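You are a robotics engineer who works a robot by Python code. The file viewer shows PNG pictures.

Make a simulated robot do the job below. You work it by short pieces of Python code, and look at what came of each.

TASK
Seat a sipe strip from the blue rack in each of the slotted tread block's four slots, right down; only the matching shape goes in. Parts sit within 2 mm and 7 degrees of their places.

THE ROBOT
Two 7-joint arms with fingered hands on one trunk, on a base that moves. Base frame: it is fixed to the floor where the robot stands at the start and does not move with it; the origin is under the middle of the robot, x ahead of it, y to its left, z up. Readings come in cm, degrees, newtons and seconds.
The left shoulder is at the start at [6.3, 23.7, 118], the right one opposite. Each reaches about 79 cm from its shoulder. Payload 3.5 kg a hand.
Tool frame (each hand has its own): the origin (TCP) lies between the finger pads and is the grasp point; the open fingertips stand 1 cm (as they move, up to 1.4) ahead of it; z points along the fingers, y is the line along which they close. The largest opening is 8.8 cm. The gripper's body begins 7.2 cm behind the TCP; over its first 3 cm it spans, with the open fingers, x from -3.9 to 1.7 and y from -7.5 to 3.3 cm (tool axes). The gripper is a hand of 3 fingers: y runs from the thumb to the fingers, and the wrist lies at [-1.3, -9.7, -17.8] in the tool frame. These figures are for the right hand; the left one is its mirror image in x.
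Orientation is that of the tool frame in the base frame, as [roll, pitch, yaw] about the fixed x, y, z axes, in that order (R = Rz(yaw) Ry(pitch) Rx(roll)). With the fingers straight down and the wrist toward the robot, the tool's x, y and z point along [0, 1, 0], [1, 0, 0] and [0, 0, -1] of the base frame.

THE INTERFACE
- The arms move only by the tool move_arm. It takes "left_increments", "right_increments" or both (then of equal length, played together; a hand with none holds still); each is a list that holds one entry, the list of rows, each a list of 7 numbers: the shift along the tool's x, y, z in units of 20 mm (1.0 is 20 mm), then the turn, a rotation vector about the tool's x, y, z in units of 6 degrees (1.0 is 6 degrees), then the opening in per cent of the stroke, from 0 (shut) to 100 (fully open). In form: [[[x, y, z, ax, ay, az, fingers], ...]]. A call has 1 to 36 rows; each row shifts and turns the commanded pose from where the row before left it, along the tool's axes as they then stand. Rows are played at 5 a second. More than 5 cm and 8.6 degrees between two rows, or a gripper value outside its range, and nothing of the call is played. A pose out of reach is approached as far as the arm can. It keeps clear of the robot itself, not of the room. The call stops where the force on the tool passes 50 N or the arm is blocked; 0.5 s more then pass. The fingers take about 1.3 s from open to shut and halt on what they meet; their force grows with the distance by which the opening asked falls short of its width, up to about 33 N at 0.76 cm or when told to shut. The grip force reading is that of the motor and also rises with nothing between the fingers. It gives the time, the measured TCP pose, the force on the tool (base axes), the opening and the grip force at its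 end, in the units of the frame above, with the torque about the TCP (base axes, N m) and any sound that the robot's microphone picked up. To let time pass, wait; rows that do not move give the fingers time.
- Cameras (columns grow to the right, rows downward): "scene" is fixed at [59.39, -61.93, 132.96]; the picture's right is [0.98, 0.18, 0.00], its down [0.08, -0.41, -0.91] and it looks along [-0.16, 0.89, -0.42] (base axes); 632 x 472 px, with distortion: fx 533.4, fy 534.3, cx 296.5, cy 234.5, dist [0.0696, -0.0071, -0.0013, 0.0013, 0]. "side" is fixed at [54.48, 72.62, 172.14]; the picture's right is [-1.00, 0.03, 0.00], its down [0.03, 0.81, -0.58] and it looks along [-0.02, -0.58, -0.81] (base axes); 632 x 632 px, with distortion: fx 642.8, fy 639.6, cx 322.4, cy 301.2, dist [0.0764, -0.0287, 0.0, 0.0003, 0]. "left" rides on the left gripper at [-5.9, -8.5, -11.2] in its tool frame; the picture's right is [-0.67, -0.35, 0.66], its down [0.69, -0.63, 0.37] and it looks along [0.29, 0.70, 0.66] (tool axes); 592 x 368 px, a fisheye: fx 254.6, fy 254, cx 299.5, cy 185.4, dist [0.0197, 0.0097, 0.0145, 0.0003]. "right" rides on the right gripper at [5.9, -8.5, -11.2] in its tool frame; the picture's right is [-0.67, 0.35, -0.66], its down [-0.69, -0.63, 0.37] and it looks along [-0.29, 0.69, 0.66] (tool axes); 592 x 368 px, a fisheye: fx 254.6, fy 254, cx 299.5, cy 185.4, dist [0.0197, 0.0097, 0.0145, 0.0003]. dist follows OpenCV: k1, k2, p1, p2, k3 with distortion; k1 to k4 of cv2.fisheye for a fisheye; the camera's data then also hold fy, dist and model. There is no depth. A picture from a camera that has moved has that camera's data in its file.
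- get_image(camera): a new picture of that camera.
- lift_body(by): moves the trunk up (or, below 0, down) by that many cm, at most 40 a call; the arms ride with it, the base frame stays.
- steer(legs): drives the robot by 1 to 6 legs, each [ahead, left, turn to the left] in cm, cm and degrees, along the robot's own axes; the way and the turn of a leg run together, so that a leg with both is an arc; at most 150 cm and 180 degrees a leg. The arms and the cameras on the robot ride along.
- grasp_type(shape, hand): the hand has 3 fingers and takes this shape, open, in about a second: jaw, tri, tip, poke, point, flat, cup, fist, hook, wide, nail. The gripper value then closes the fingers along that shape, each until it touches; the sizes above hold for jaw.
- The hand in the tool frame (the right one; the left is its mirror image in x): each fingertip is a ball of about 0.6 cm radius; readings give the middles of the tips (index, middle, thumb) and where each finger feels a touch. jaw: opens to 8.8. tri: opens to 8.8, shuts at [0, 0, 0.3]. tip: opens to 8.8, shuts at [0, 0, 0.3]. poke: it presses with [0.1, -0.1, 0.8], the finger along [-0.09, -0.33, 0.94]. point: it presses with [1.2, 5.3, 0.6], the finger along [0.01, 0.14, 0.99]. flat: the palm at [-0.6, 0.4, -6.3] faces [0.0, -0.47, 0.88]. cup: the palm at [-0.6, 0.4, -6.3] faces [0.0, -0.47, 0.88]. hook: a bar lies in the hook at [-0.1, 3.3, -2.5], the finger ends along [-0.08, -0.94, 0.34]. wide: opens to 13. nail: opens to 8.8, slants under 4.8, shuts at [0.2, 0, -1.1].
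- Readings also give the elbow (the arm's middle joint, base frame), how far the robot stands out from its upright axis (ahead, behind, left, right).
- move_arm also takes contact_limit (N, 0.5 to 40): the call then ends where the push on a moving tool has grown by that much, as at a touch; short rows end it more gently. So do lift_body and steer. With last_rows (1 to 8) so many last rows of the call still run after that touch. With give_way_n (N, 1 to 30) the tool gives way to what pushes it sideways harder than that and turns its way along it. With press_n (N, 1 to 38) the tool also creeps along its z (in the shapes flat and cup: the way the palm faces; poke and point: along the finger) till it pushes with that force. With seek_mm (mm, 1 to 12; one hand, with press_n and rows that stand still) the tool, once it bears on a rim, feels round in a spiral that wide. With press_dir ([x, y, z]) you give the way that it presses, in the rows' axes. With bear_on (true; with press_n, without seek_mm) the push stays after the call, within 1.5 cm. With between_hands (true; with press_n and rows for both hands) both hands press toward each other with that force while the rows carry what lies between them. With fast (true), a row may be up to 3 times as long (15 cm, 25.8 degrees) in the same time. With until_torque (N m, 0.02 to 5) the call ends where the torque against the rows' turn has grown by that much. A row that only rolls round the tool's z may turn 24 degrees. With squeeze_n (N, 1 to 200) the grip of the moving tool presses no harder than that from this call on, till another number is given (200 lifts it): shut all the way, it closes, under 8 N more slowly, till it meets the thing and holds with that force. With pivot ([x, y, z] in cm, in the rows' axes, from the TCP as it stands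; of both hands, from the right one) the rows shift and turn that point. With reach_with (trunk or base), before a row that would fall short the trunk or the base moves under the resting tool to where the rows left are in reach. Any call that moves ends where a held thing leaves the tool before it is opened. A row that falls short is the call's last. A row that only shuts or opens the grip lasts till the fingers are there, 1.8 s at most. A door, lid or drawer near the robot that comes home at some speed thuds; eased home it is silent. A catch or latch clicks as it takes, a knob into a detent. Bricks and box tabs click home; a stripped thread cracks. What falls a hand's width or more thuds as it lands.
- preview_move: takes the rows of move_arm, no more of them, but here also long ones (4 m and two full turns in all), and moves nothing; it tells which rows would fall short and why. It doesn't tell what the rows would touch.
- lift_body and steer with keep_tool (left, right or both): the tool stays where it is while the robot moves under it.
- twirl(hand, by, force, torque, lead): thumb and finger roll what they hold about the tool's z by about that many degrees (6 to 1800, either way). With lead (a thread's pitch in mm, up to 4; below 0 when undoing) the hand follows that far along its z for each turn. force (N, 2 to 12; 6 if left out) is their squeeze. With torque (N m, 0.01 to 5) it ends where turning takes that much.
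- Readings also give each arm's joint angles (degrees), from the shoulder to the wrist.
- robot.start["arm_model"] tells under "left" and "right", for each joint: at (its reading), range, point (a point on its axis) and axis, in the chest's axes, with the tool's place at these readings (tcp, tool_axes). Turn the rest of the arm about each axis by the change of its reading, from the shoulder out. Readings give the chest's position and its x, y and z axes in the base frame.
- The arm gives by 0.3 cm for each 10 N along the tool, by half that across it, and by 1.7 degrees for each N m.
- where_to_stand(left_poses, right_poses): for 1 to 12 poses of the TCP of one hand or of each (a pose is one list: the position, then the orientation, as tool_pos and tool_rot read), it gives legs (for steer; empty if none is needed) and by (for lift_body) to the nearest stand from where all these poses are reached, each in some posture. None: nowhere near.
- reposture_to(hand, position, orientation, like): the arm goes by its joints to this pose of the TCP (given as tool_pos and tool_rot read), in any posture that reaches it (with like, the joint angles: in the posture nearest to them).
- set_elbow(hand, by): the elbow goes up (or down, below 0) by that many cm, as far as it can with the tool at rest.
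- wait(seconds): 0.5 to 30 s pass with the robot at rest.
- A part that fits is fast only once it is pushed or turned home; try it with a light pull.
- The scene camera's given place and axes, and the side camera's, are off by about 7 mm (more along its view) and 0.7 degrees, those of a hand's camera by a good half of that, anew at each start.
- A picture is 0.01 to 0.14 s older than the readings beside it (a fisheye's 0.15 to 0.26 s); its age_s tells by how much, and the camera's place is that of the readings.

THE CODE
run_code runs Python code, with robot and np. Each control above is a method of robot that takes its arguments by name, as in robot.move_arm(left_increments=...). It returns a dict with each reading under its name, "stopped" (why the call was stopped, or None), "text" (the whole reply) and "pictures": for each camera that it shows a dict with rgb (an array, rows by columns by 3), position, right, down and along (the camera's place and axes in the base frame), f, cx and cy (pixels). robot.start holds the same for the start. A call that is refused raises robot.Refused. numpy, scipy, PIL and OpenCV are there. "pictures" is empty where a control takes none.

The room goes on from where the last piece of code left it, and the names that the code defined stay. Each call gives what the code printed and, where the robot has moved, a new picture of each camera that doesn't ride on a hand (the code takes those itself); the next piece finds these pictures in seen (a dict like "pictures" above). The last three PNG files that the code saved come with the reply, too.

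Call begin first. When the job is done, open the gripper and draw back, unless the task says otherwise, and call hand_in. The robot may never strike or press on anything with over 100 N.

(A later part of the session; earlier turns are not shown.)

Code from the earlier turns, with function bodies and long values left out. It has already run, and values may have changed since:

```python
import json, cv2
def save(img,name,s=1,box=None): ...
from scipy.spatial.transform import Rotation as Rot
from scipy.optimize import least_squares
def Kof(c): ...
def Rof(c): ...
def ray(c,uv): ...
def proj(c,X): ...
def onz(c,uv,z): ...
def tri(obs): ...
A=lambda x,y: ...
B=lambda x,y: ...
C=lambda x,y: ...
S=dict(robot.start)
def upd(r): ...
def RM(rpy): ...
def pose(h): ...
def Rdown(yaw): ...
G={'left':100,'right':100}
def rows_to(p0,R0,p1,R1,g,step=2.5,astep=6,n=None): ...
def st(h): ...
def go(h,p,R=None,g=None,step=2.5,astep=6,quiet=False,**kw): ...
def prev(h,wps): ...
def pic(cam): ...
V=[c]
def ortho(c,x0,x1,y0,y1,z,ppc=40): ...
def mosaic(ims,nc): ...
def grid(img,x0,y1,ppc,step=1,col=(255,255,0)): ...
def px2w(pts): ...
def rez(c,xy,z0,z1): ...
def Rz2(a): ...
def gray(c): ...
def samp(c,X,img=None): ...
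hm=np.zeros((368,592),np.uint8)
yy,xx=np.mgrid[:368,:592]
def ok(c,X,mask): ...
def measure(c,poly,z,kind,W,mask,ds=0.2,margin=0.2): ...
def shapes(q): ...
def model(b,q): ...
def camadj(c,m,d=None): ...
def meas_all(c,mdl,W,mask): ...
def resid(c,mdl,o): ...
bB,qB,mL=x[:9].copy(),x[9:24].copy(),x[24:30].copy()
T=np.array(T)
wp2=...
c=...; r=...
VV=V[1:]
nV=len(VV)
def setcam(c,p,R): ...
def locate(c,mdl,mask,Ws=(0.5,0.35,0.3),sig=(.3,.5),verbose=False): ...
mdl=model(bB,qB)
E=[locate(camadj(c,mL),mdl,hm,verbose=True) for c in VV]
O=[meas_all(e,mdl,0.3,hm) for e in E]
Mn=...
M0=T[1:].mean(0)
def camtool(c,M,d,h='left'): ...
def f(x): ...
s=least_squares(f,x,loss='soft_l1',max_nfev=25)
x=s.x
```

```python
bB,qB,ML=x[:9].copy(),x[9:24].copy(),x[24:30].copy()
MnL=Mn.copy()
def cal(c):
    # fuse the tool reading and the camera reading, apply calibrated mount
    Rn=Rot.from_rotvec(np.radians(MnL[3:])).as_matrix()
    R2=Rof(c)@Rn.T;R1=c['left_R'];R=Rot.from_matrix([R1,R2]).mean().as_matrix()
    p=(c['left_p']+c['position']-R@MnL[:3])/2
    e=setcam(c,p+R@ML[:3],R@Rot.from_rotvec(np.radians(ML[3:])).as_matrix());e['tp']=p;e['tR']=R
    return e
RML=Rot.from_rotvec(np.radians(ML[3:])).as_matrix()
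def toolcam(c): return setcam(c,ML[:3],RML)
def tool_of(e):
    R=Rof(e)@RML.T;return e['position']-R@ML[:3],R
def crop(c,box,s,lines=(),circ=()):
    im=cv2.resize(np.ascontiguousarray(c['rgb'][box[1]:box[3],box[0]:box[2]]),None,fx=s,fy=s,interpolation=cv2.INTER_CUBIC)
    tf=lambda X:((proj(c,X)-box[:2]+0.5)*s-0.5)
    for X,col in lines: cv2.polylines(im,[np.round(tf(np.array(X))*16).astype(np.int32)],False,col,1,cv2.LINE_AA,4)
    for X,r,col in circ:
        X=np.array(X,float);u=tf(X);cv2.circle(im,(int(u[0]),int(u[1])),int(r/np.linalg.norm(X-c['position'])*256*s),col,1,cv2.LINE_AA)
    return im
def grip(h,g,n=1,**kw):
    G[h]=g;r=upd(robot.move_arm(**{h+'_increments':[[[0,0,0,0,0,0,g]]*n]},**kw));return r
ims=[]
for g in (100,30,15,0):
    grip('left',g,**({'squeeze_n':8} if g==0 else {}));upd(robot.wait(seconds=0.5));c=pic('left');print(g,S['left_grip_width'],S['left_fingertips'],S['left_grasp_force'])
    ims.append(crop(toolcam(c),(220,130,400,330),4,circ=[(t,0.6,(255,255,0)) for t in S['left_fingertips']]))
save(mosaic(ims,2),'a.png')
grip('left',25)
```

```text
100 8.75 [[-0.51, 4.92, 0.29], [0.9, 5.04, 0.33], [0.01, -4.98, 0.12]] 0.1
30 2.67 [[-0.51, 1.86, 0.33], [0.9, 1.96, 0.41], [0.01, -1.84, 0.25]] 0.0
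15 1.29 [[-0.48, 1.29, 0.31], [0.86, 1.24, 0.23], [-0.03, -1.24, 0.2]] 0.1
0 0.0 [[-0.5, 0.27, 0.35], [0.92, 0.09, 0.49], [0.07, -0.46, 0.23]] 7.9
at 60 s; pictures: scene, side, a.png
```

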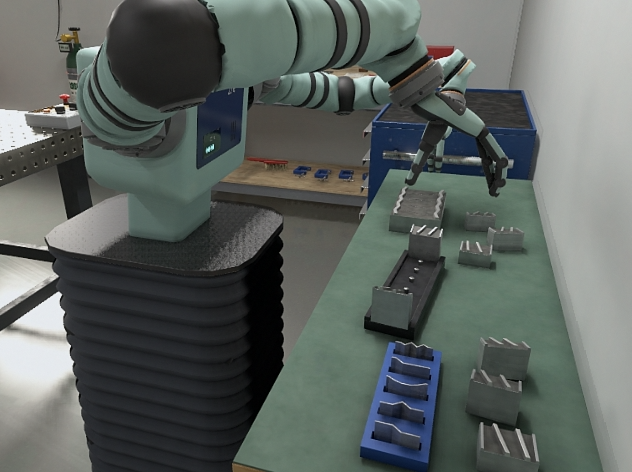

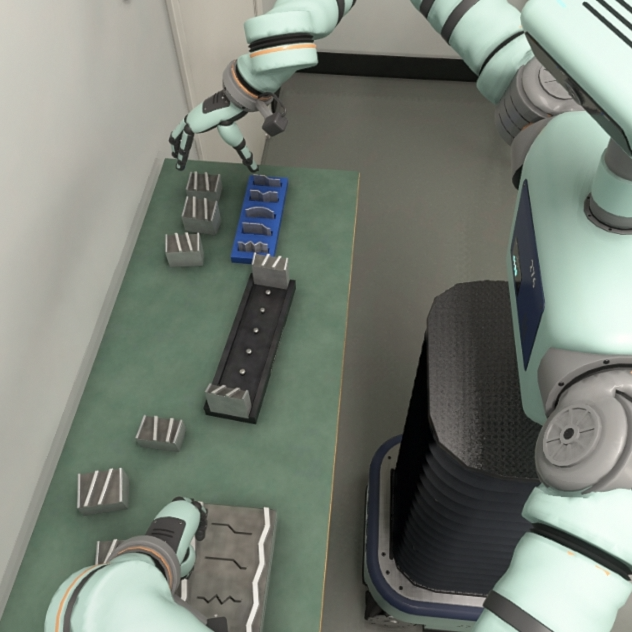

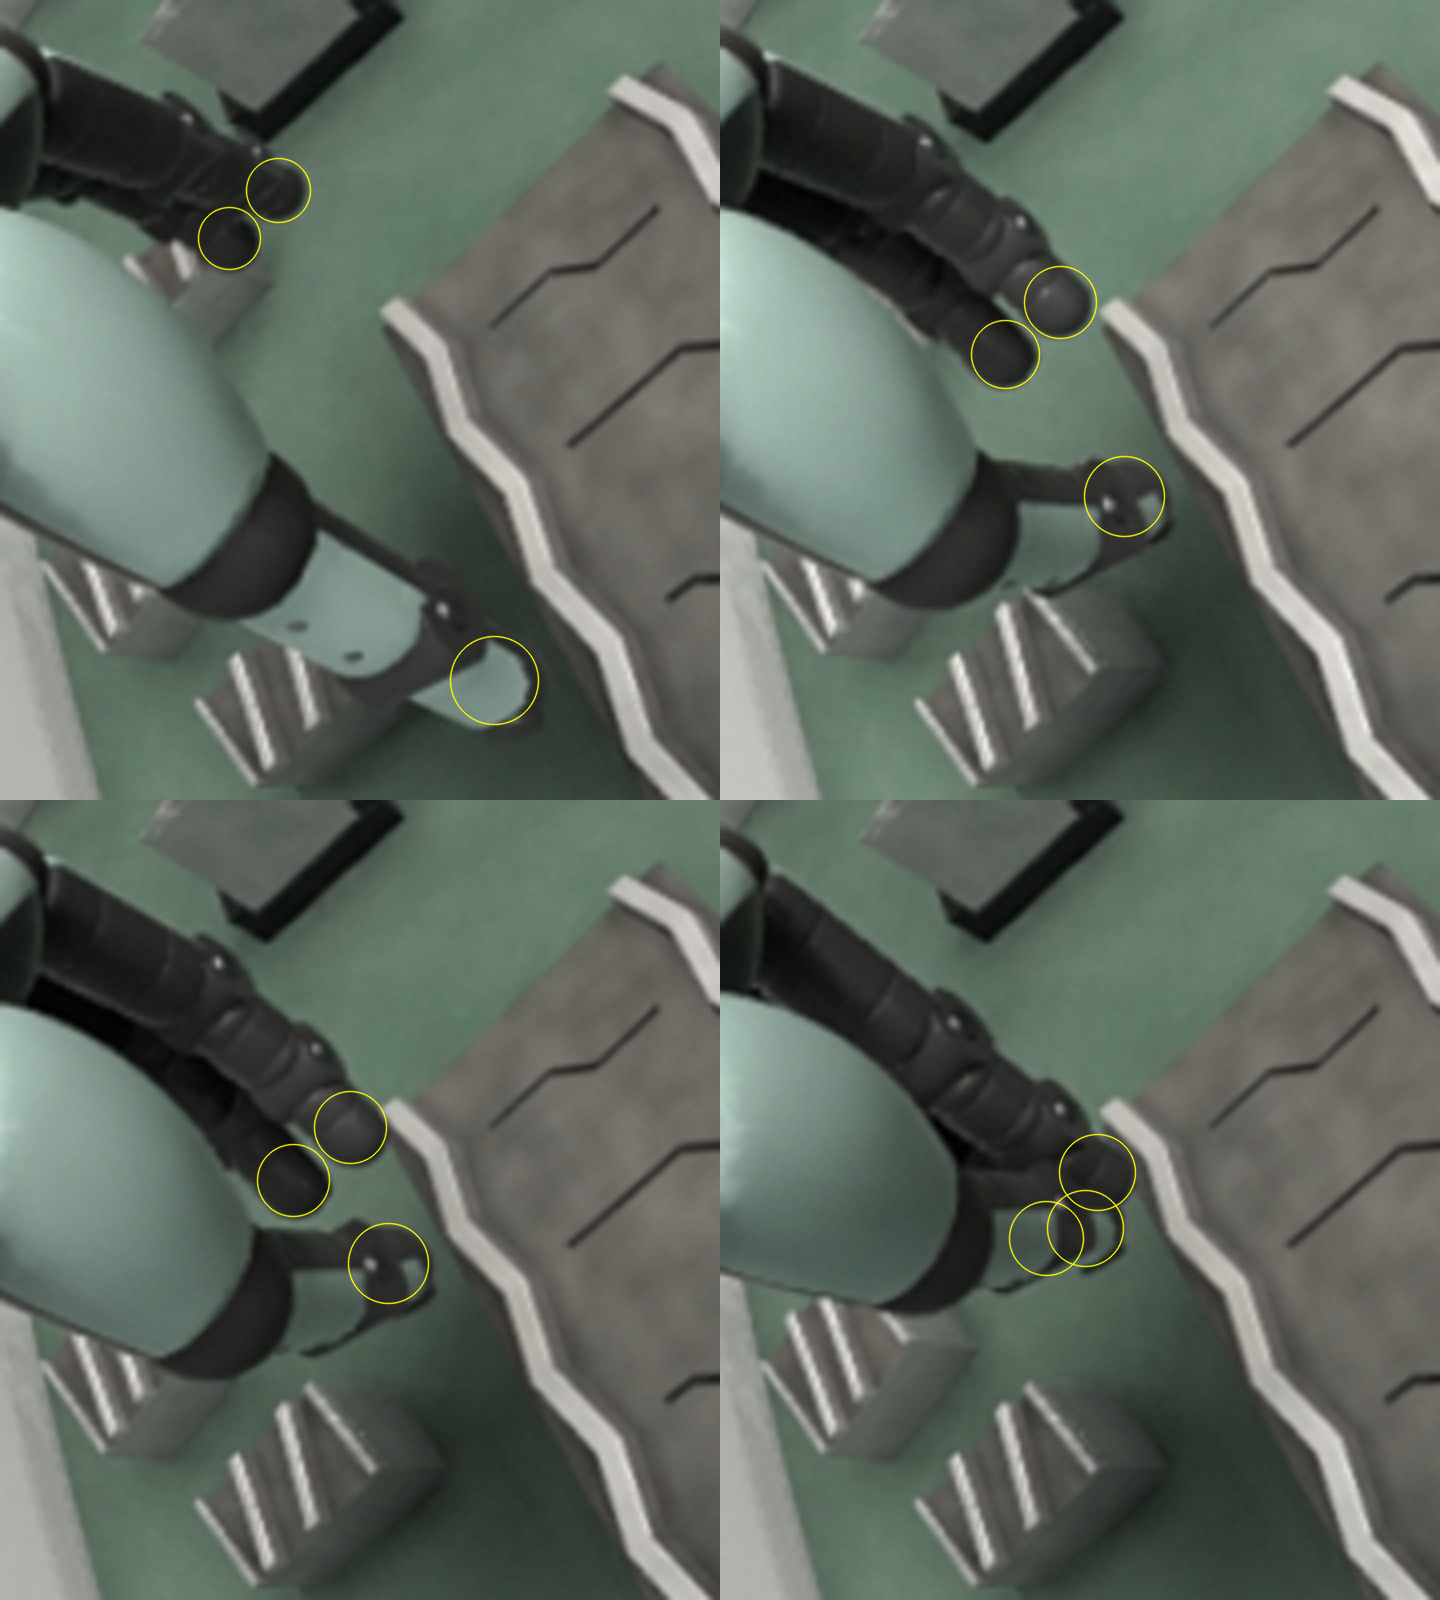

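```python
go('left',[68,48,104],Rdown(-7))
r=upd(robot.steer(legs=[[0,-42,0]]));print(r['text'])
rw=[([66,-2,98],Rdown(-8)),([66,-8,96],Rdown(-8)),([65,-15,96],Rdown(-8)),([66,-18,96],Rdown(-8)),([65,-8,98],Rdown(40)),([65,-8,98],Rdown(80)),([66,-10,98],Rdown(-25)),([62,-16,89.5],Rdown(-8))]
prev('left',rw)
```

```text
left pos [68.03, 48.01, 104.13] rot [179.7, 0.2, -7.2] F [-1.4, 0.3, -0.2] T [-0.01, 0.0, -0.02] w 1.96 gf 0.1 stop None
clock: 63.8
left_tool_pos: [63.34, 6.59, 104.05]
left_tool_rot: [179.7, 0.2, -7.3]
left_wrist_force: [-0.3, 0.3, 1.4]
left_ft_torque: [-0.01, 0.01, 0.01]
left_grip_width: 1.96
left_grasp_force: 0.1
left_shape: jaw
left_fingertips: [[-0.55, 1.7, 0.39], [0.97, 1.69, 0.3], [0.03, -1.65, 0.27]]
left_joint angles: [51.2, 65.2, -22.2, 99.1, 143.7, -108.8, -14.4]
left_elbow: [43.83, 31.58, 111.4]
right_tool_pos: [61.85, -36.24, 110.87]
right_tool_rot: [-179.8, 0.0, 83.3]
right_wrist_force: [-0.3, -0.2, 0.3]
right_ft_torque: [0.03, 0.0, 0.0]
right_grip_width: 8.76
right_grasp_force: 0.2
right_shape: jaw
right_fingertips: [[0.53, 4.94, 0.19], [-0.86, 5.05, 0.33], [0.01, -5.02, 0.11]]
right_joint angles: [103.1, 73.8, -76.8, 119.8, -132.2, 90.3, -133.8]
right_elbow: [35.39, -60.33, 128.75]
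trunk travel left (down, up): [-25.0, 20.4]
robot x, y, heading: [15.11, -12.95, -6.8]
stands out: [55.7, 26.5, 55.3, 51.2]
chest position: [15.63, -13.02, 117.42]
chest axes: [[0.9866, -0.116, -0.1146], [0.1169, 0.9931, 0.0005], [0.1138, -0.0139, 0.9934]]
every row is in reach
left fingertips at the last pose, as now bent (base frame): [[61.3, -17.6, 89.2], [62.7, -17.8, 89.2], [62.2, -14.3, 89.2]]
at 64 s; pictures: scene, side
```

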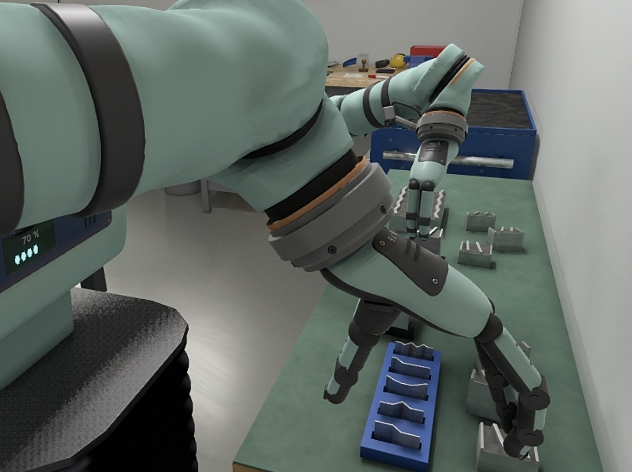

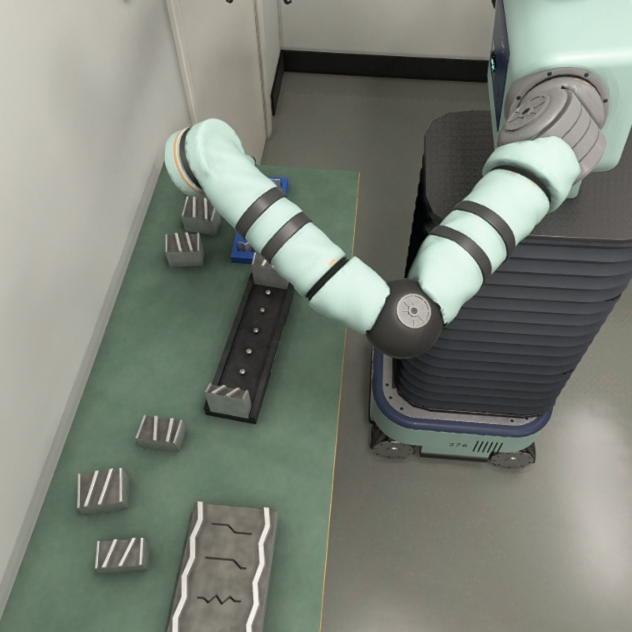

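```python
VR=[]
for p,R in rw[:-1]:
    r=go('left',p,R,quiet=True)
    if r['stopped']: print('STOP',r['text']);break
    upd(robot.wait(seconds=0.8))
    c=pic('left');VR.append(cal(c));st('left')
save(mosaic([c['rgb'][:,200:] for c in VR],4),'a.png')
save(np.hstack([grid(ortho(VR[i],57,70,-20,4,89.6,40),57,4,40) for i in (1,2,6)]),'b.png')
```

```text
left pos [66.01, -2.34, 97.99] rot [179.7, 0.0, -7.7] F [0.3, -0.1, -0.2] T [0.02, 0.03, 0.01] w 1.96 gf 0.1 stop None
left pos [65.93, -7.85, 95.87] rot [-179.7, 0.3, -8.2] F [0.5, 0.4, -0.9] T [0.0, -0.02, -0.03] w 1.96 gf 0.2 stop None
left pos [65.14, -14.71, 95.91] rot [-180.0, -0.1, -8.2] F [-0.8, -0.1, 0.8] T [-0.01, 0.0, 0.0] w 1.96 gf 0.0 stop None
left pos [65.94, -18.18, 96.21] rot [180.0, 0.0, -7.7] F [-0.1, 0.9, 0.0] T [0.01, 0.01, -0.01] w 1.96 gf 0.1 stop None
left pos [64.76, -8.07, 97.81] rot [179.7, 0.0, 39.8] F [-0.5, 0.0, 0.0] T [0.0, -0.04, 0.02] w 1.96 gf 0.0 stop None
left pos [65.22, -7.83, 98.05] rot [179.8, -0.1, 79.9] F [-0.1, -0.3, -0.3] T [0.01, 0.04, 0.03] w 1.96 gf 0.0 stop None
left pos [65.96, -9.92, 98.01] rot [179.9, 0.2, -24.6] F [-0.2, -0.1, -0.4] T [-0.03, 0.0, 0.03] w 1.96 gf 0.0 stop None
at 83 s; pictures: scene, side, a.png, b.png
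```

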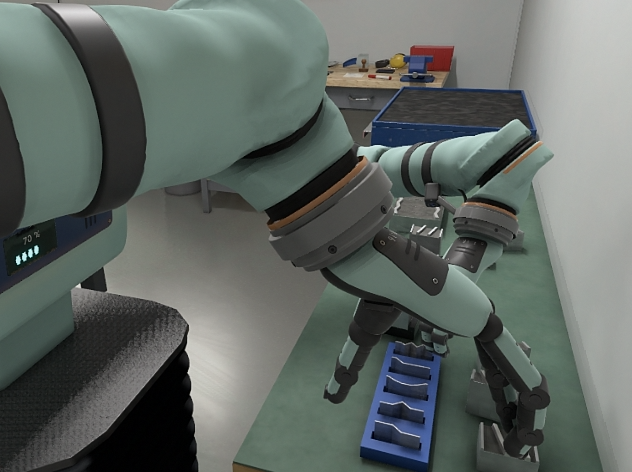

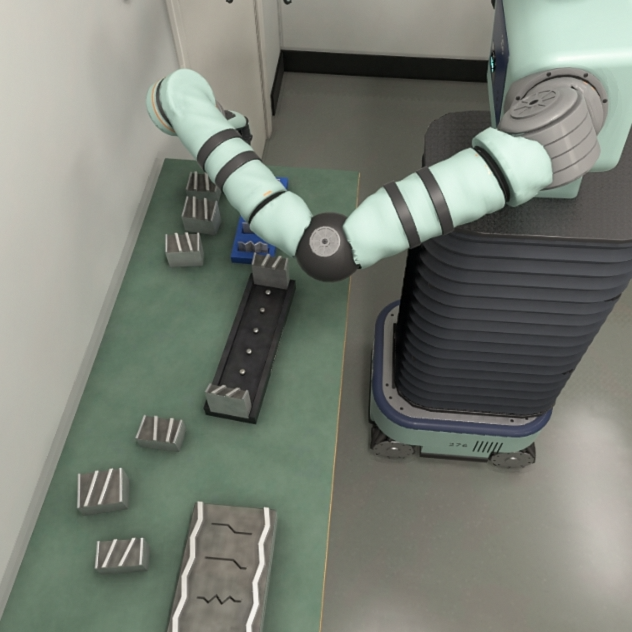

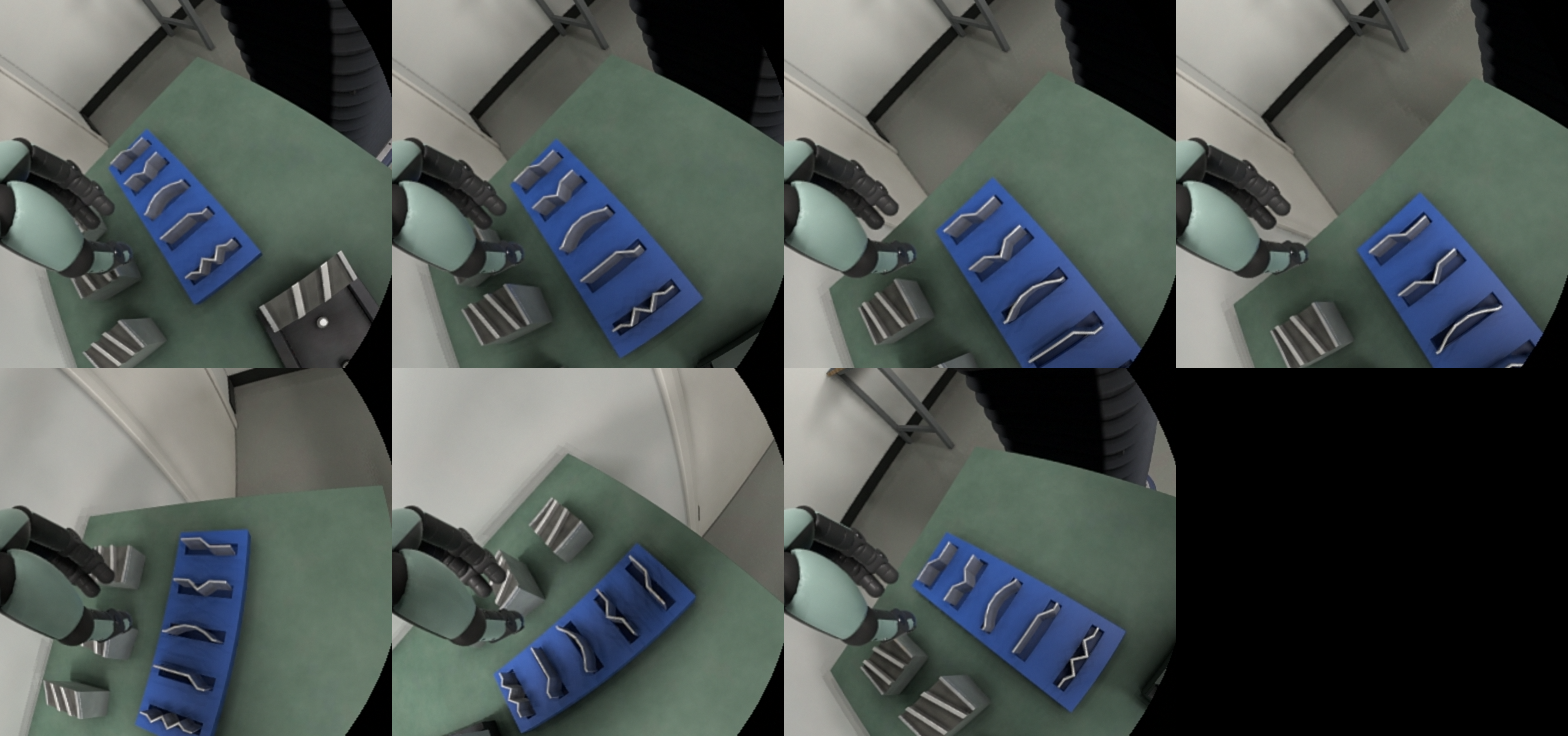

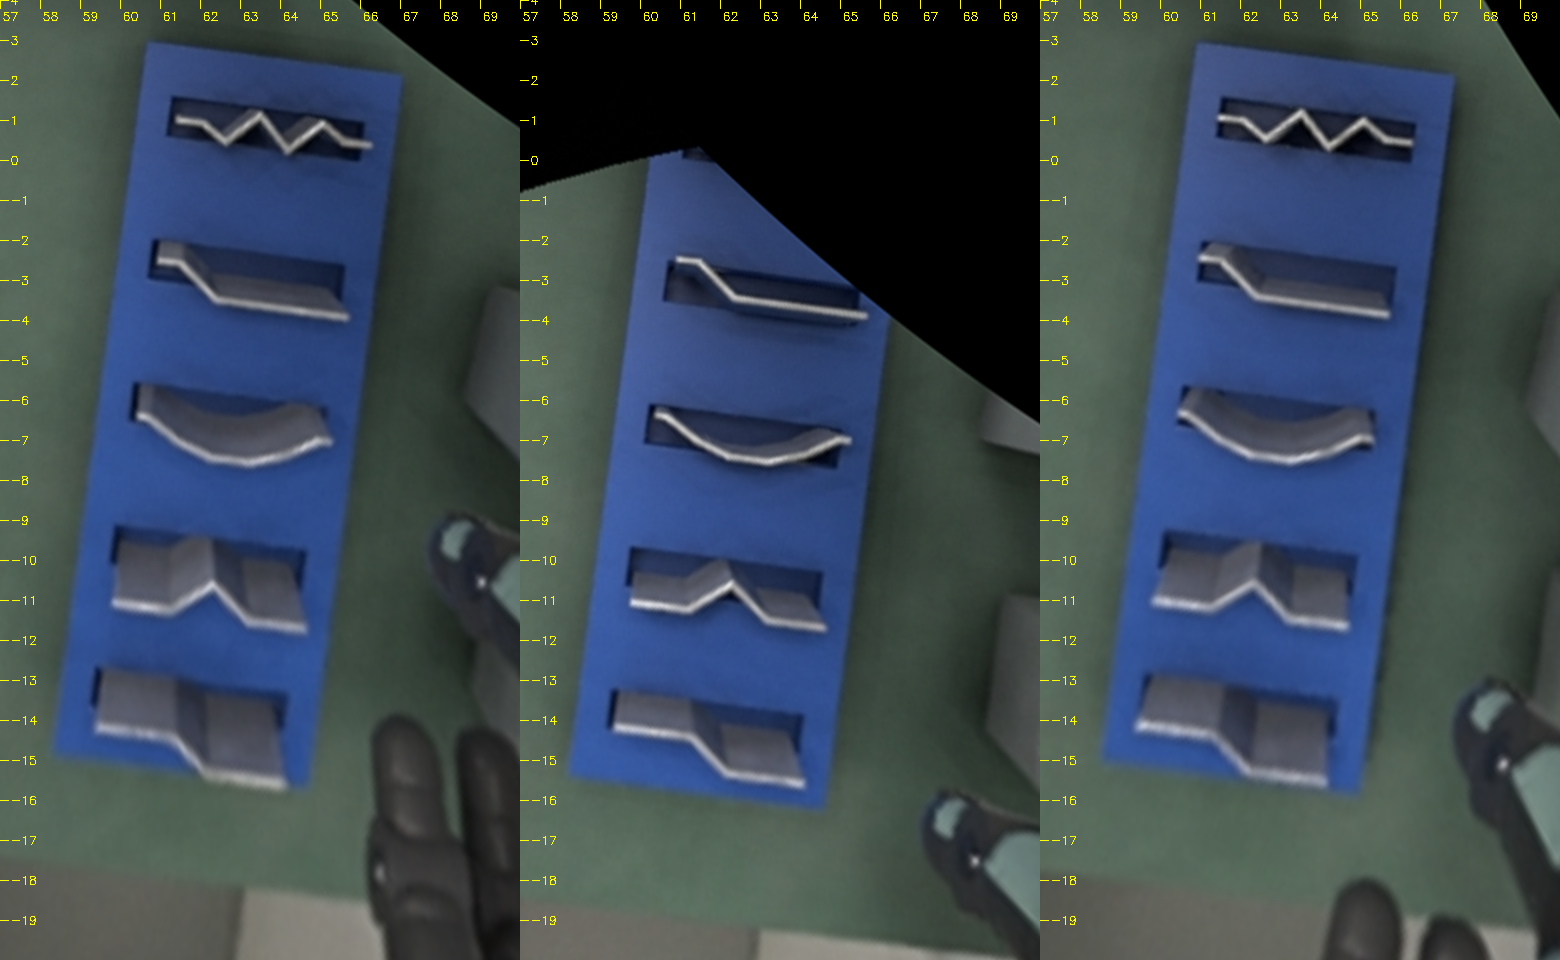

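```python
qS=np.array([.4,2.5,.5,-1.9,-.9,1.8,1.2,.4,.4,2.2,1.38,.49,.4,-.11,-.41])
SH=shapes(qS)
SH['V']=np.array([[-2.5,-.4],[-.9,-.4],[0,.4],[.9,-.4],[2.5,-.4]])
rn=['step','V','arc','off','zig']
xs=np.array([[61.72,-14.85,-7.3,89.6],[62.28,-10.95,-7.3,89.6],[62.75,-7.05,-7.3,89.6],[63.3,-3.15,-7.3,89.6],[63.85,0.72,-7.3,89.6]])
def rmodel(xs): return [(SH[k]@Rz2(a[2]).T+a[:2],a[3],'bright') for k,a in zip(rn,xs)]
def meas_r(c,mdl,W,mask):
    obs=[]
    for j,(poly,z,kind) in enumerate(mdl):
        for i,uv,w,pk in measure(c,poly,z,kind,W,mask): obs.append((j,i,uv[0],uv[1],w,pk))
    return np.array(obs)
hm2=np.zeros_like(hm);cv2.fillPoly(hm2,[np.array([(0,150),(150,150),(200,130),(240,135),(300,170),(322,210),(340,255),(330,275),(285,290),(250,285),(190,260),(165,368),(0,368)])],1);hm2[np.hypot(xx-299.5,yy-185.4)>290]=1;hm2[-3:]=1
x=np.r_[xs.ravel(),np.zeros(6*len(VR))];z6=np.zeros(6)
for W in (.45,.3,.3):
    mdl=rmodel(x[:20].reshape(5,4));O=[meas_r(camadj(c,z6,x[20+6*i:26+6*i]),mdl,W,hm2) for i,c in enumerate(VR)]
    def f(x):
        mdl=rmodel(x[:20].reshape(5,4))
        return np.concatenate([resid(camadj(c,z6,x[20+6*i:26+6*i]),mdl,O[i])/.3 for i,c in enumerate(VR)]+[(x[20:].reshape(-1,6)/[.06,.06,.06,.08,.08,.08]).ravel()])
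    s=least_squares(f,x,loss='soft_l1',max_nfev=20);x=s.x
print([len(o) for o in O],np.median(abs(s.fun))*.3);print(x[:20].reshape(5,4));print(x[20:].reshape(-1,6));print([np.median(o[:,4]).round(3) for o in O])
RK=dict(zip(rn,x[:20].reshape(5,4).copy()));ER=[camadj(c,z6,x[20+6*i:26+6*i]) for i,c in enumerate(VR)]
def o2uv(i,px,py,off): return proj(VR[i],[57+(px-off)/40,4-py/40,89.6])
for a,b,c_ in [((55,751),(569,774),(1101,760)),((309,788),(826,808),(1360,795))]:
    print(tri([(ER[1],o2uv(1,*a,0)),(ER[2],o2uv(2,*b,520)),(ER[6],o2uv(6,*c_,1040))]))
mdl=rmodel(x[:20].reshape(5,4))
save(np.hstack([crop(ER[i],(330,140,592,368),3,lines=[(np.c_[p,np.full(len(p),z)],(255,0,0)) for p,z,k in mdl]) for i in (2,5)]),'a.png')
save(crop(ER[3],(370,180,550,368),7),'b.png')
```

```text
[92, 100, 80, 59, 98, 100, 100] 0.05908162123423287
[[ 61.696 -14.976  -7.531  89.564]
 [ 62.234 -11.066  -7.679  89.537]
 [ 62.772  -7.155  -7.425  89.512]
 [ 63.307  -3.24   -7.672  89.493]
 [ 63.832   0.699  -7.662  89.474]]
[[-0.03  -0.075 -0.005 -0.005  0.016 -0.001]
 [-0.019  0.019  0.07  -0.031  0.031 -0.003]
 [-0.004 -0.079  0.022 -0.007 -0.009 -0.019]
 [ 0.04   0.012 -0.073  0.018 -0.014 -0.003]
 [ 0.02   0.086 -0.048  0.019  0.015  0.058]
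 [ 0.017  0.229 -0.027  0.02   0.006 -0.007]
 [-0.02  -0.059  0.076 -0.032  0.008 -0.017]]
[np.float64(0.204), np.float64(0.17), np.float64(0.164), np.float64(0.162), np.float64(0.184), np.float64(0.182), np.float64(0.169)]
(array([ 58.02 , -16.4  ,  87.934]), [array([ 0. , -0.4]), array([-0.1,  0.1]), array([0.2, 0.3])])
(array([ 65.017, -17.29 ,  88.026]), [array([-0.1,  0.1]), array([-0.1, -0.1]), array([ 0.2, -0.1])])
at 83 s; pictures: a.png, b.png
```

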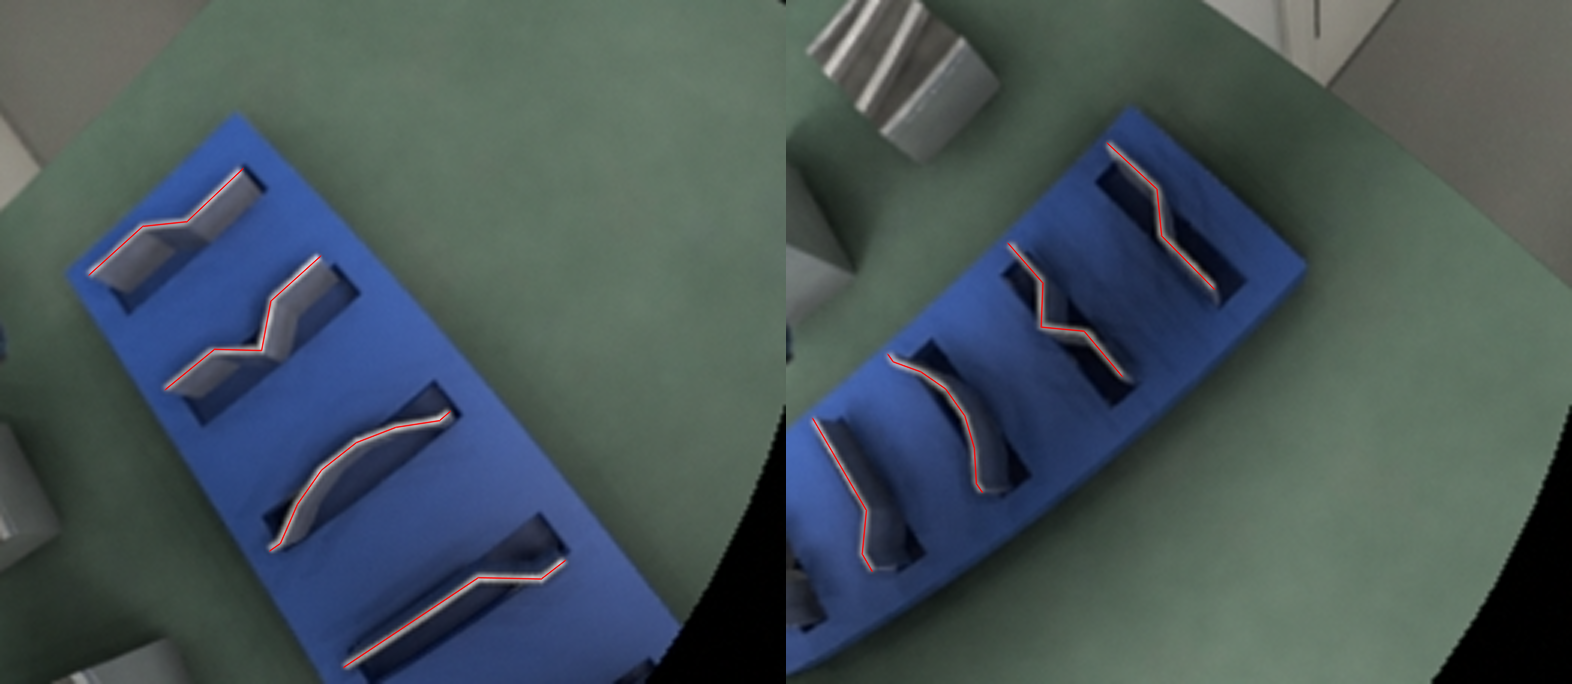

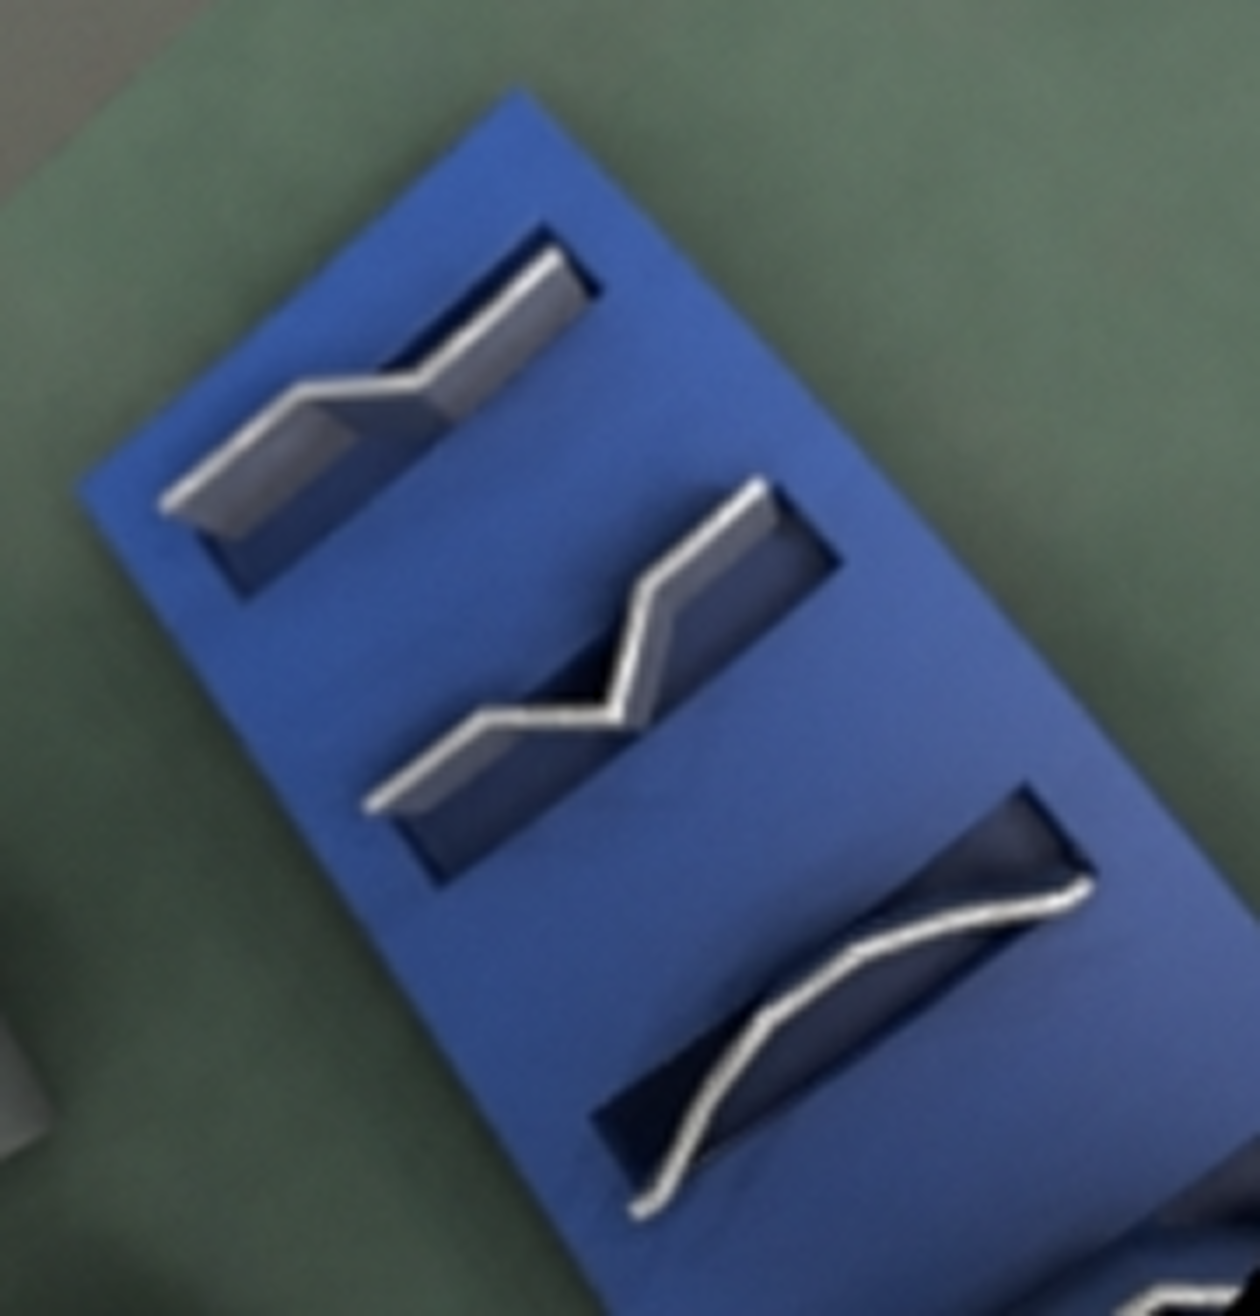

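```python
def relmove(h,dp=(0,0,0),dR=None,g=None,step=1.0,astep=3,n=None,hold=0,**kw):
    p0,R0=pose(h)
    if g is not None: G[h]=g
    R1=R0 if dR is None else dR@R0
    rows=rows_to(p0,R0,p0+np.array(dp,float),R1,G[h],step,astep,n)+[[0,0,0,0,0,0,G[h]]]*hold
    return upd(robot.move_arm(**{h+'_increments':[rows]},**kw))
inrack=['step','V','arc','off','zig']
def rack_mdl(ks): return [(SH[k]@Rz2(RK[k][2]).T+RK[k][:2],RK[k][3],'bright') for k in ks]
def loc_rack(ks=None,verbose=True):
    upd(robot.wait(seconds=0.5));c=cal(pic('left'));mdl=rack_mdl(ks or inrack);d=np.zeros(6)
    for W in (.45,.3,.3):
        o=meas_r(camadj(c,z6,d),mdl,W,hm2)
        if len(o)<8: print('few obs');break
        s=least_squares(lambda d:np.r_[resid(camadj(c,z6,d),mdl,o)/0.3,d[:3]/.1,d[3:]/.08],d,loss='soft_l1');d=s.x
    e=camadj(c,z6,d);e['tp'],e['tR']=tool_of(e)
    if verbose: print('rack loc n',len(o),'d',d,'tool',e['tp'],Rot.from_matrix(e['tR']).as_euler('xyz',degrees=True))
    return e
GR={'off':(0.1,-0.4),'arc':(-0.2,-0.41),'zig':(0.25,0),'step':(1.3,-0.4)}
def gpose(k,z): 
    a=RK[k];return np.r_[a[:2]+Rz2(a[2])@GR[k],z],Rdown(a[2])
k='off';p,R=gpose(k,93.0)
go('left',p+[0,0,3],R,g=25);go('left',p,R)
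e=loc_rack();print('want',p)
relmove('left',p-e['tp']+[0,0,-2],R@e['tR'].T);e=loc_rack()
save(crop(e,(250,130,470,330),5,lines=[(np.c_[p_,np.full(len(p_),z)],(255,0,0)) for p_,z,_ in rack_mdl(inrack)]),'a.png')
```

```text
left pos [63.37, -3.7, 96.15] rot [-179.9, -0.3, -8.1] F [0.1, 0.2, 0.0] T [-0.04, 0.02, -0.05] w 1.96 gf 0.2 stop None
left pos [63.48, -3.63, 92.91] rot [-180.0, 0.1, -7.6] F [-0.1, 0.6, 0.5] T [0.04, -0.01, 0.0] w 1.96 gf 0.1 stop None
rack loc n 58 d [-0.088 -0.06   0.126 -0.124  0.018  0.049] tool [63.416 -3.743 93.014] [179.893   0.109  -7.581]
want [63.352 -3.65  93.   ]
rack loc n 44 d [ 0.006 -0.122  0.154 -0.1    0.005  0.051] tool [63.231 -3.625 91.042] [179.921   0.12   -7.588]
at 87 s; pictures: scene, side, a.png
```

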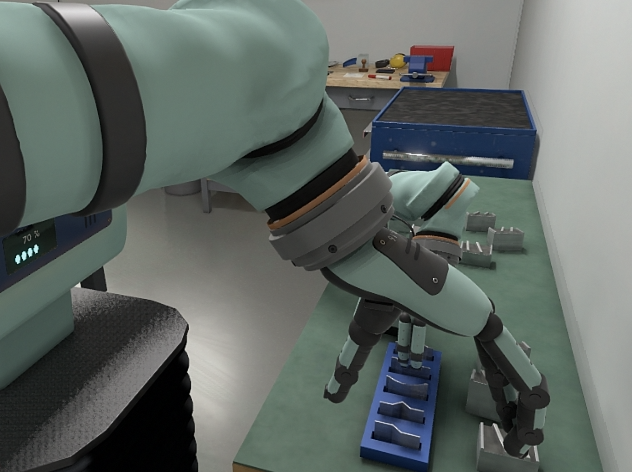

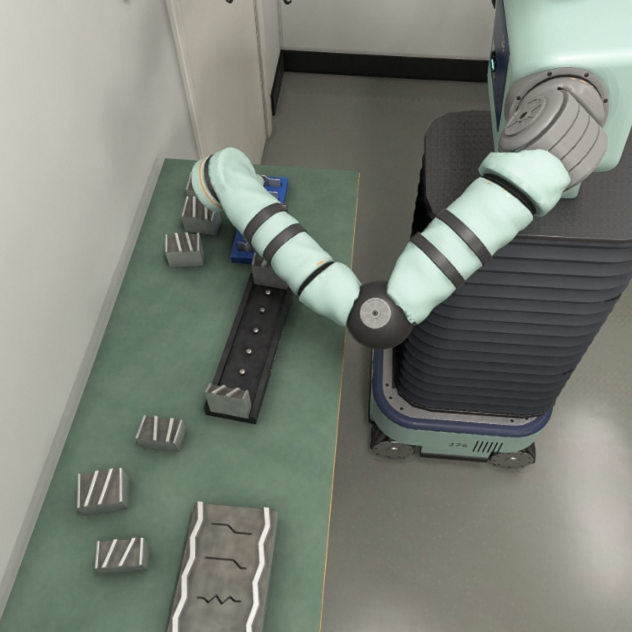

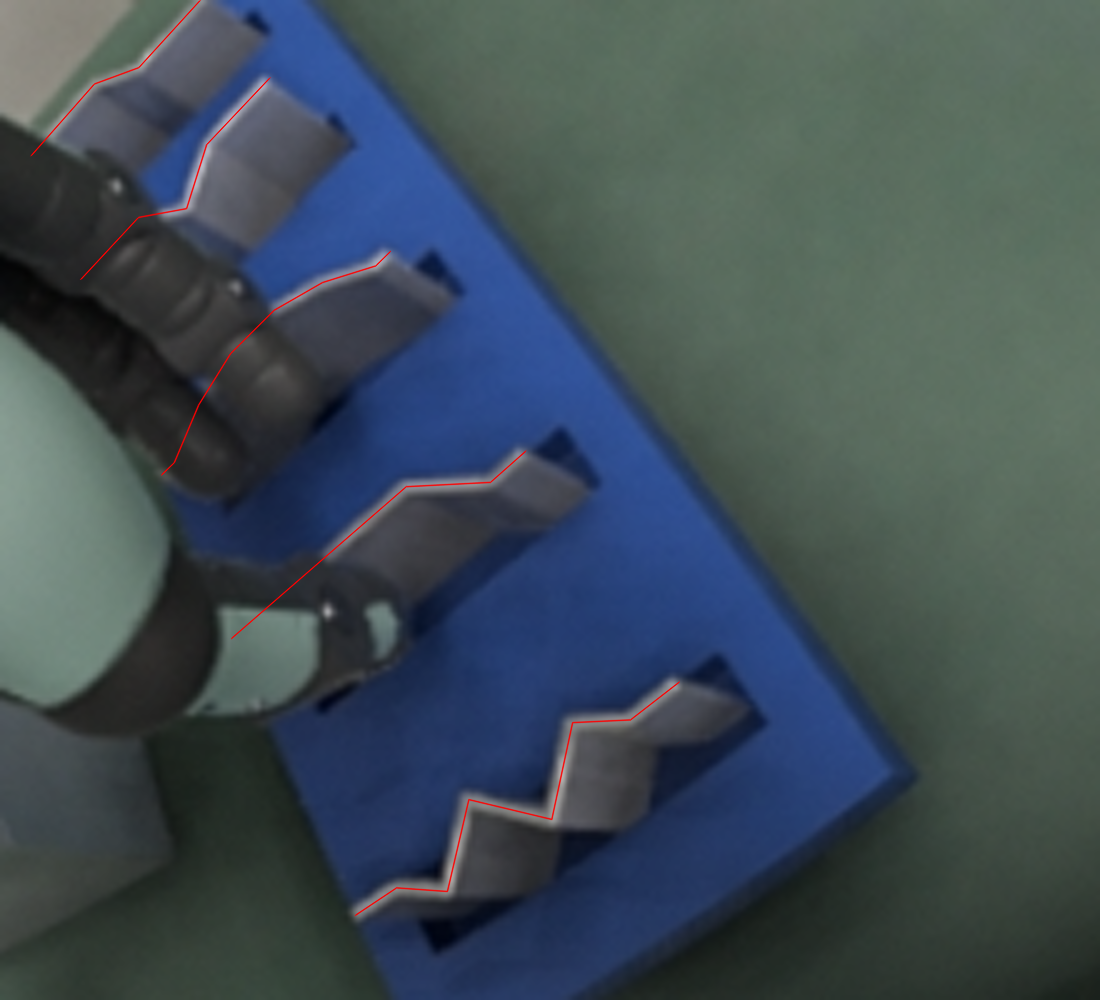

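```python
p,R=gpose('off',89.2)
r=relmove('left',p-e['tp'],None,step=0.4,contact_limit=3);st('left')
e=loc_rack();print('want',p)
grip('left',10);e=loc_rack();print(S['left_fingertips'],S['left_grip_width'])
save(crop(e,(250,130,470,330),5,lines=[(np.c_[p_,np.full(len(p_),z)],(255,0,0)) for p_,z,_ in rack_mdl(inrack)]),'a.png')
```

```text
left pos [63.47, -3.46, 89.02] rot [-180.0, 0.1, -7.6] F [0.0, -0.1, -0.5] T [-0.01, 0.04, -0.03] w 1.96 gf 0.1 stop None
rack loc n 41 d [-0.036 -0.087  0.087 -0.16   0.021  0.096] tool [63.414 -3.591 89.16 ] [179.839   0.151  -7.559]
want [63.352 -3.65  89.2  ]
rack loc n 43 d [-0.05  -0.083  0.103 -0.145  0.021  0.106] tool [63.412 -3.578 89.168] [179.857   0.153  -7.548]
[[-0.48, 0.96, 0.37], [0.9, 1.0, 0.32], [0.0, -0.99, 0.21]] 0.93
at 90 s; pictures: scene, side, a.png
```

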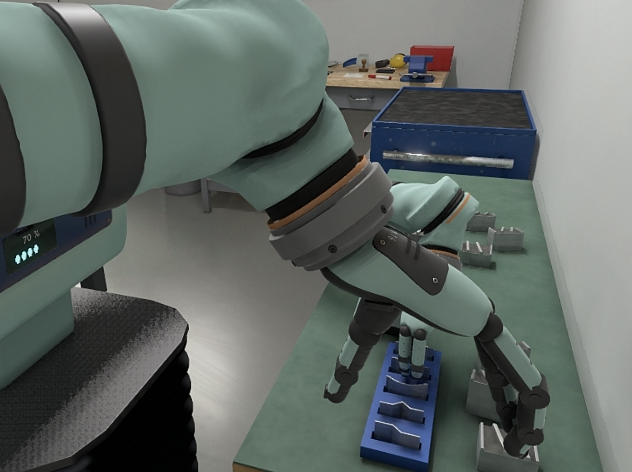

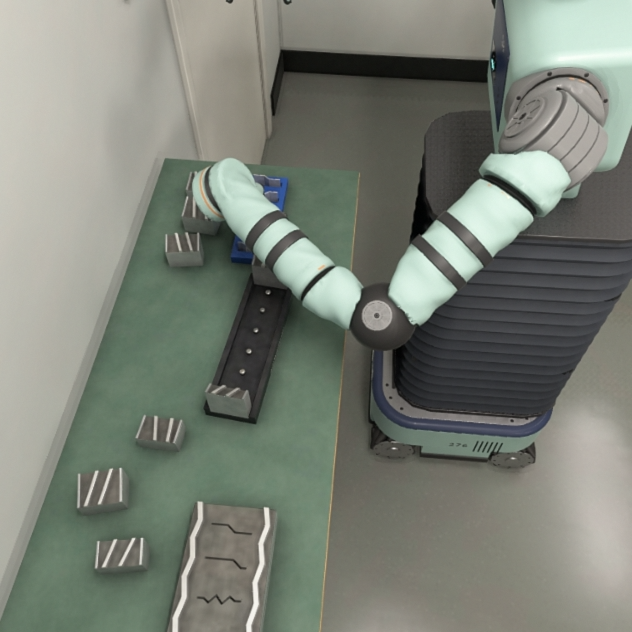

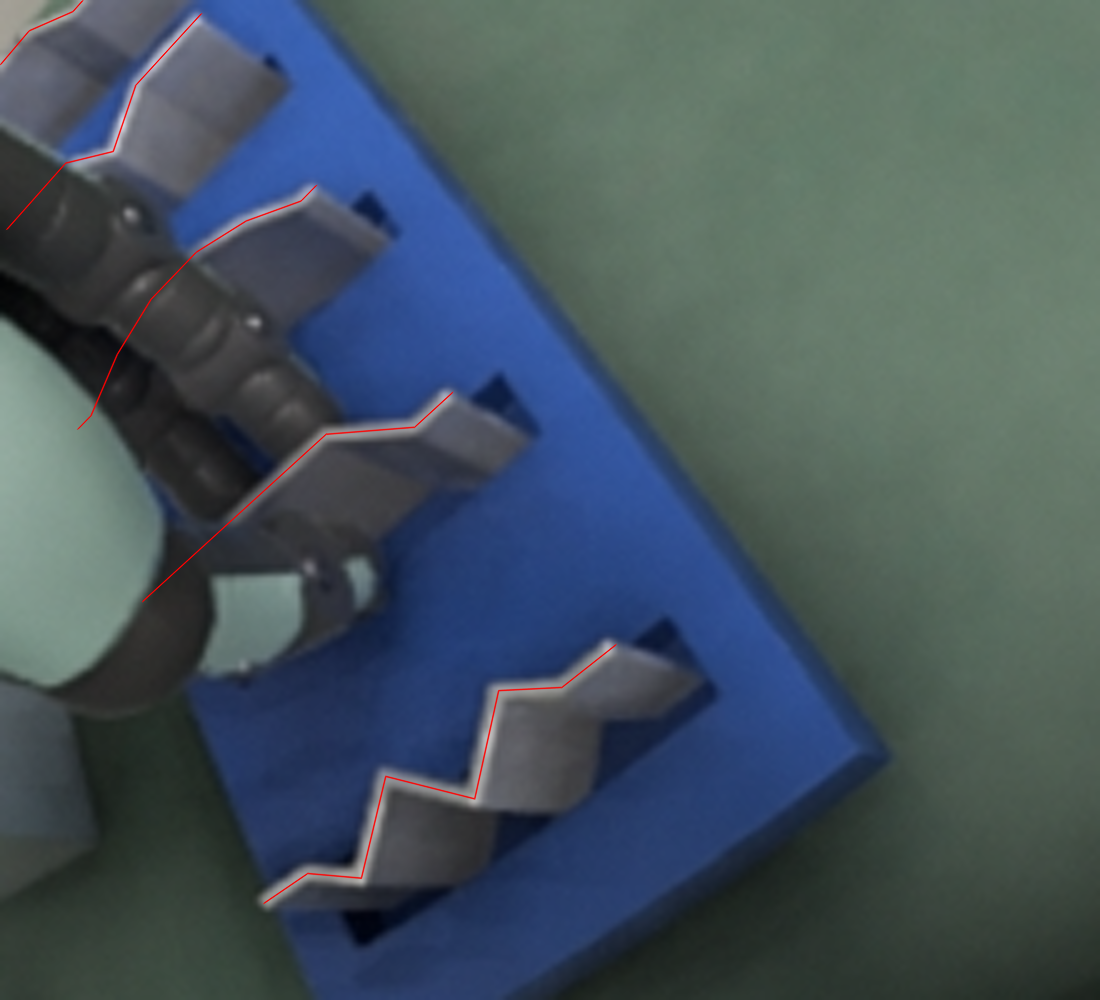

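```python
relmove('left',(0,-0.06,0))
r=grip('left',0,squeeze_n=12);print(r['text'])
e=loc_rack(['step','V','arc','zig']);print(S['left_fingertips'],S['left_grip_width'],S['left_grasp_force'],S['left_mean force'])
save(crop(e,(250,130,470,330),5,lines=[(np.c_[p_,np.full(len(p_),z)],(255,0,0)) for p_,z,_ in rack_mdl(inrack)]),'a.png')
e_grasp=e
```

```text
clock: 91.8
left_tool_pos: [63.19, -3.6, 89.05]
left_tool_rot: [-180.0, 0.1, -7.6]
left_wrist_force: [-1.0, -0.8, -0.6]
left_mean force: [-0.01, -0.16, 0.18]
left_ft_torque: [0.0, -0.01, 0.06]
left_grip_width: 0.01
left_grasp_force: 11.6
left_shape: jaw
left_fingertips: [[-0.58, 0.23, 0.27], [0.89, 0.42, 0.35], [-0.03, -0.69, 0.26]]
left_touch: [[-0.49, -0.04, 0.41], [0.95, -0.03, 0.28], [0.04, -0.28, 0.27]]
left_joint angles: [44.4, 44.3, -31.3, 96.1, 114.7, -95.3, -20.7]
left_elbow: [44.75, 24.69, 101.61]
right_tool_pos: [61.96, -36.22, 110.91]
right_tool_rot: [-179.8, 0.0, 83.3]
right_wrist_force: [-0.4, 0.4, 0.0]
right_mean force: [0.21, 0.04, -0.19]
right_ft_torque: [0.01, -0.01, -0.03]
right_grip_width: 8.76
right_grasp_force: 0.0
right_shape: jaw
right_fingertips: [[0.53, 4.94, 0.19], [-0.86, 5.05, 0.33], [0.01, -5.02, 0.11]]
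right_joint angles: [103.0, 73.8, -76.9, 119.8, -132.3, 90.3, -133.7]
right_elbow: [35.83, -60.71, 128.46]
left joints allow a turn about the tool's z of: [220.0, -130.0]
trunk travel left (down, up): [-25.0, 20.4]
robot x, y, heading: [15.11, -12.94, -6.8]
stands out: [55.7, 26.5, 48.8, 51.1]
chest position: [15.77, -13.04, 117.38]
chest axes: [[0.9867, -0.116, -0.1143], [0.1168, 0.9932, 0.0002], [0.1135, -0.0135, 0.9934]]
rack loc n 36 d [-0.098 -0.216  0.144 -0.075  0.026  0.432] tool [63.248 -3.806 89.222] [179.909   0.172  -7.208]
[[-0.58, 0.23, 0.27], [0.9, 0.26, 0.26], [-0.03, -0.69, 0.26]] 0.01 11.9 [-0.09, -0.49, 0.1]
at 92 s; pictures: scene, side, a.png
```

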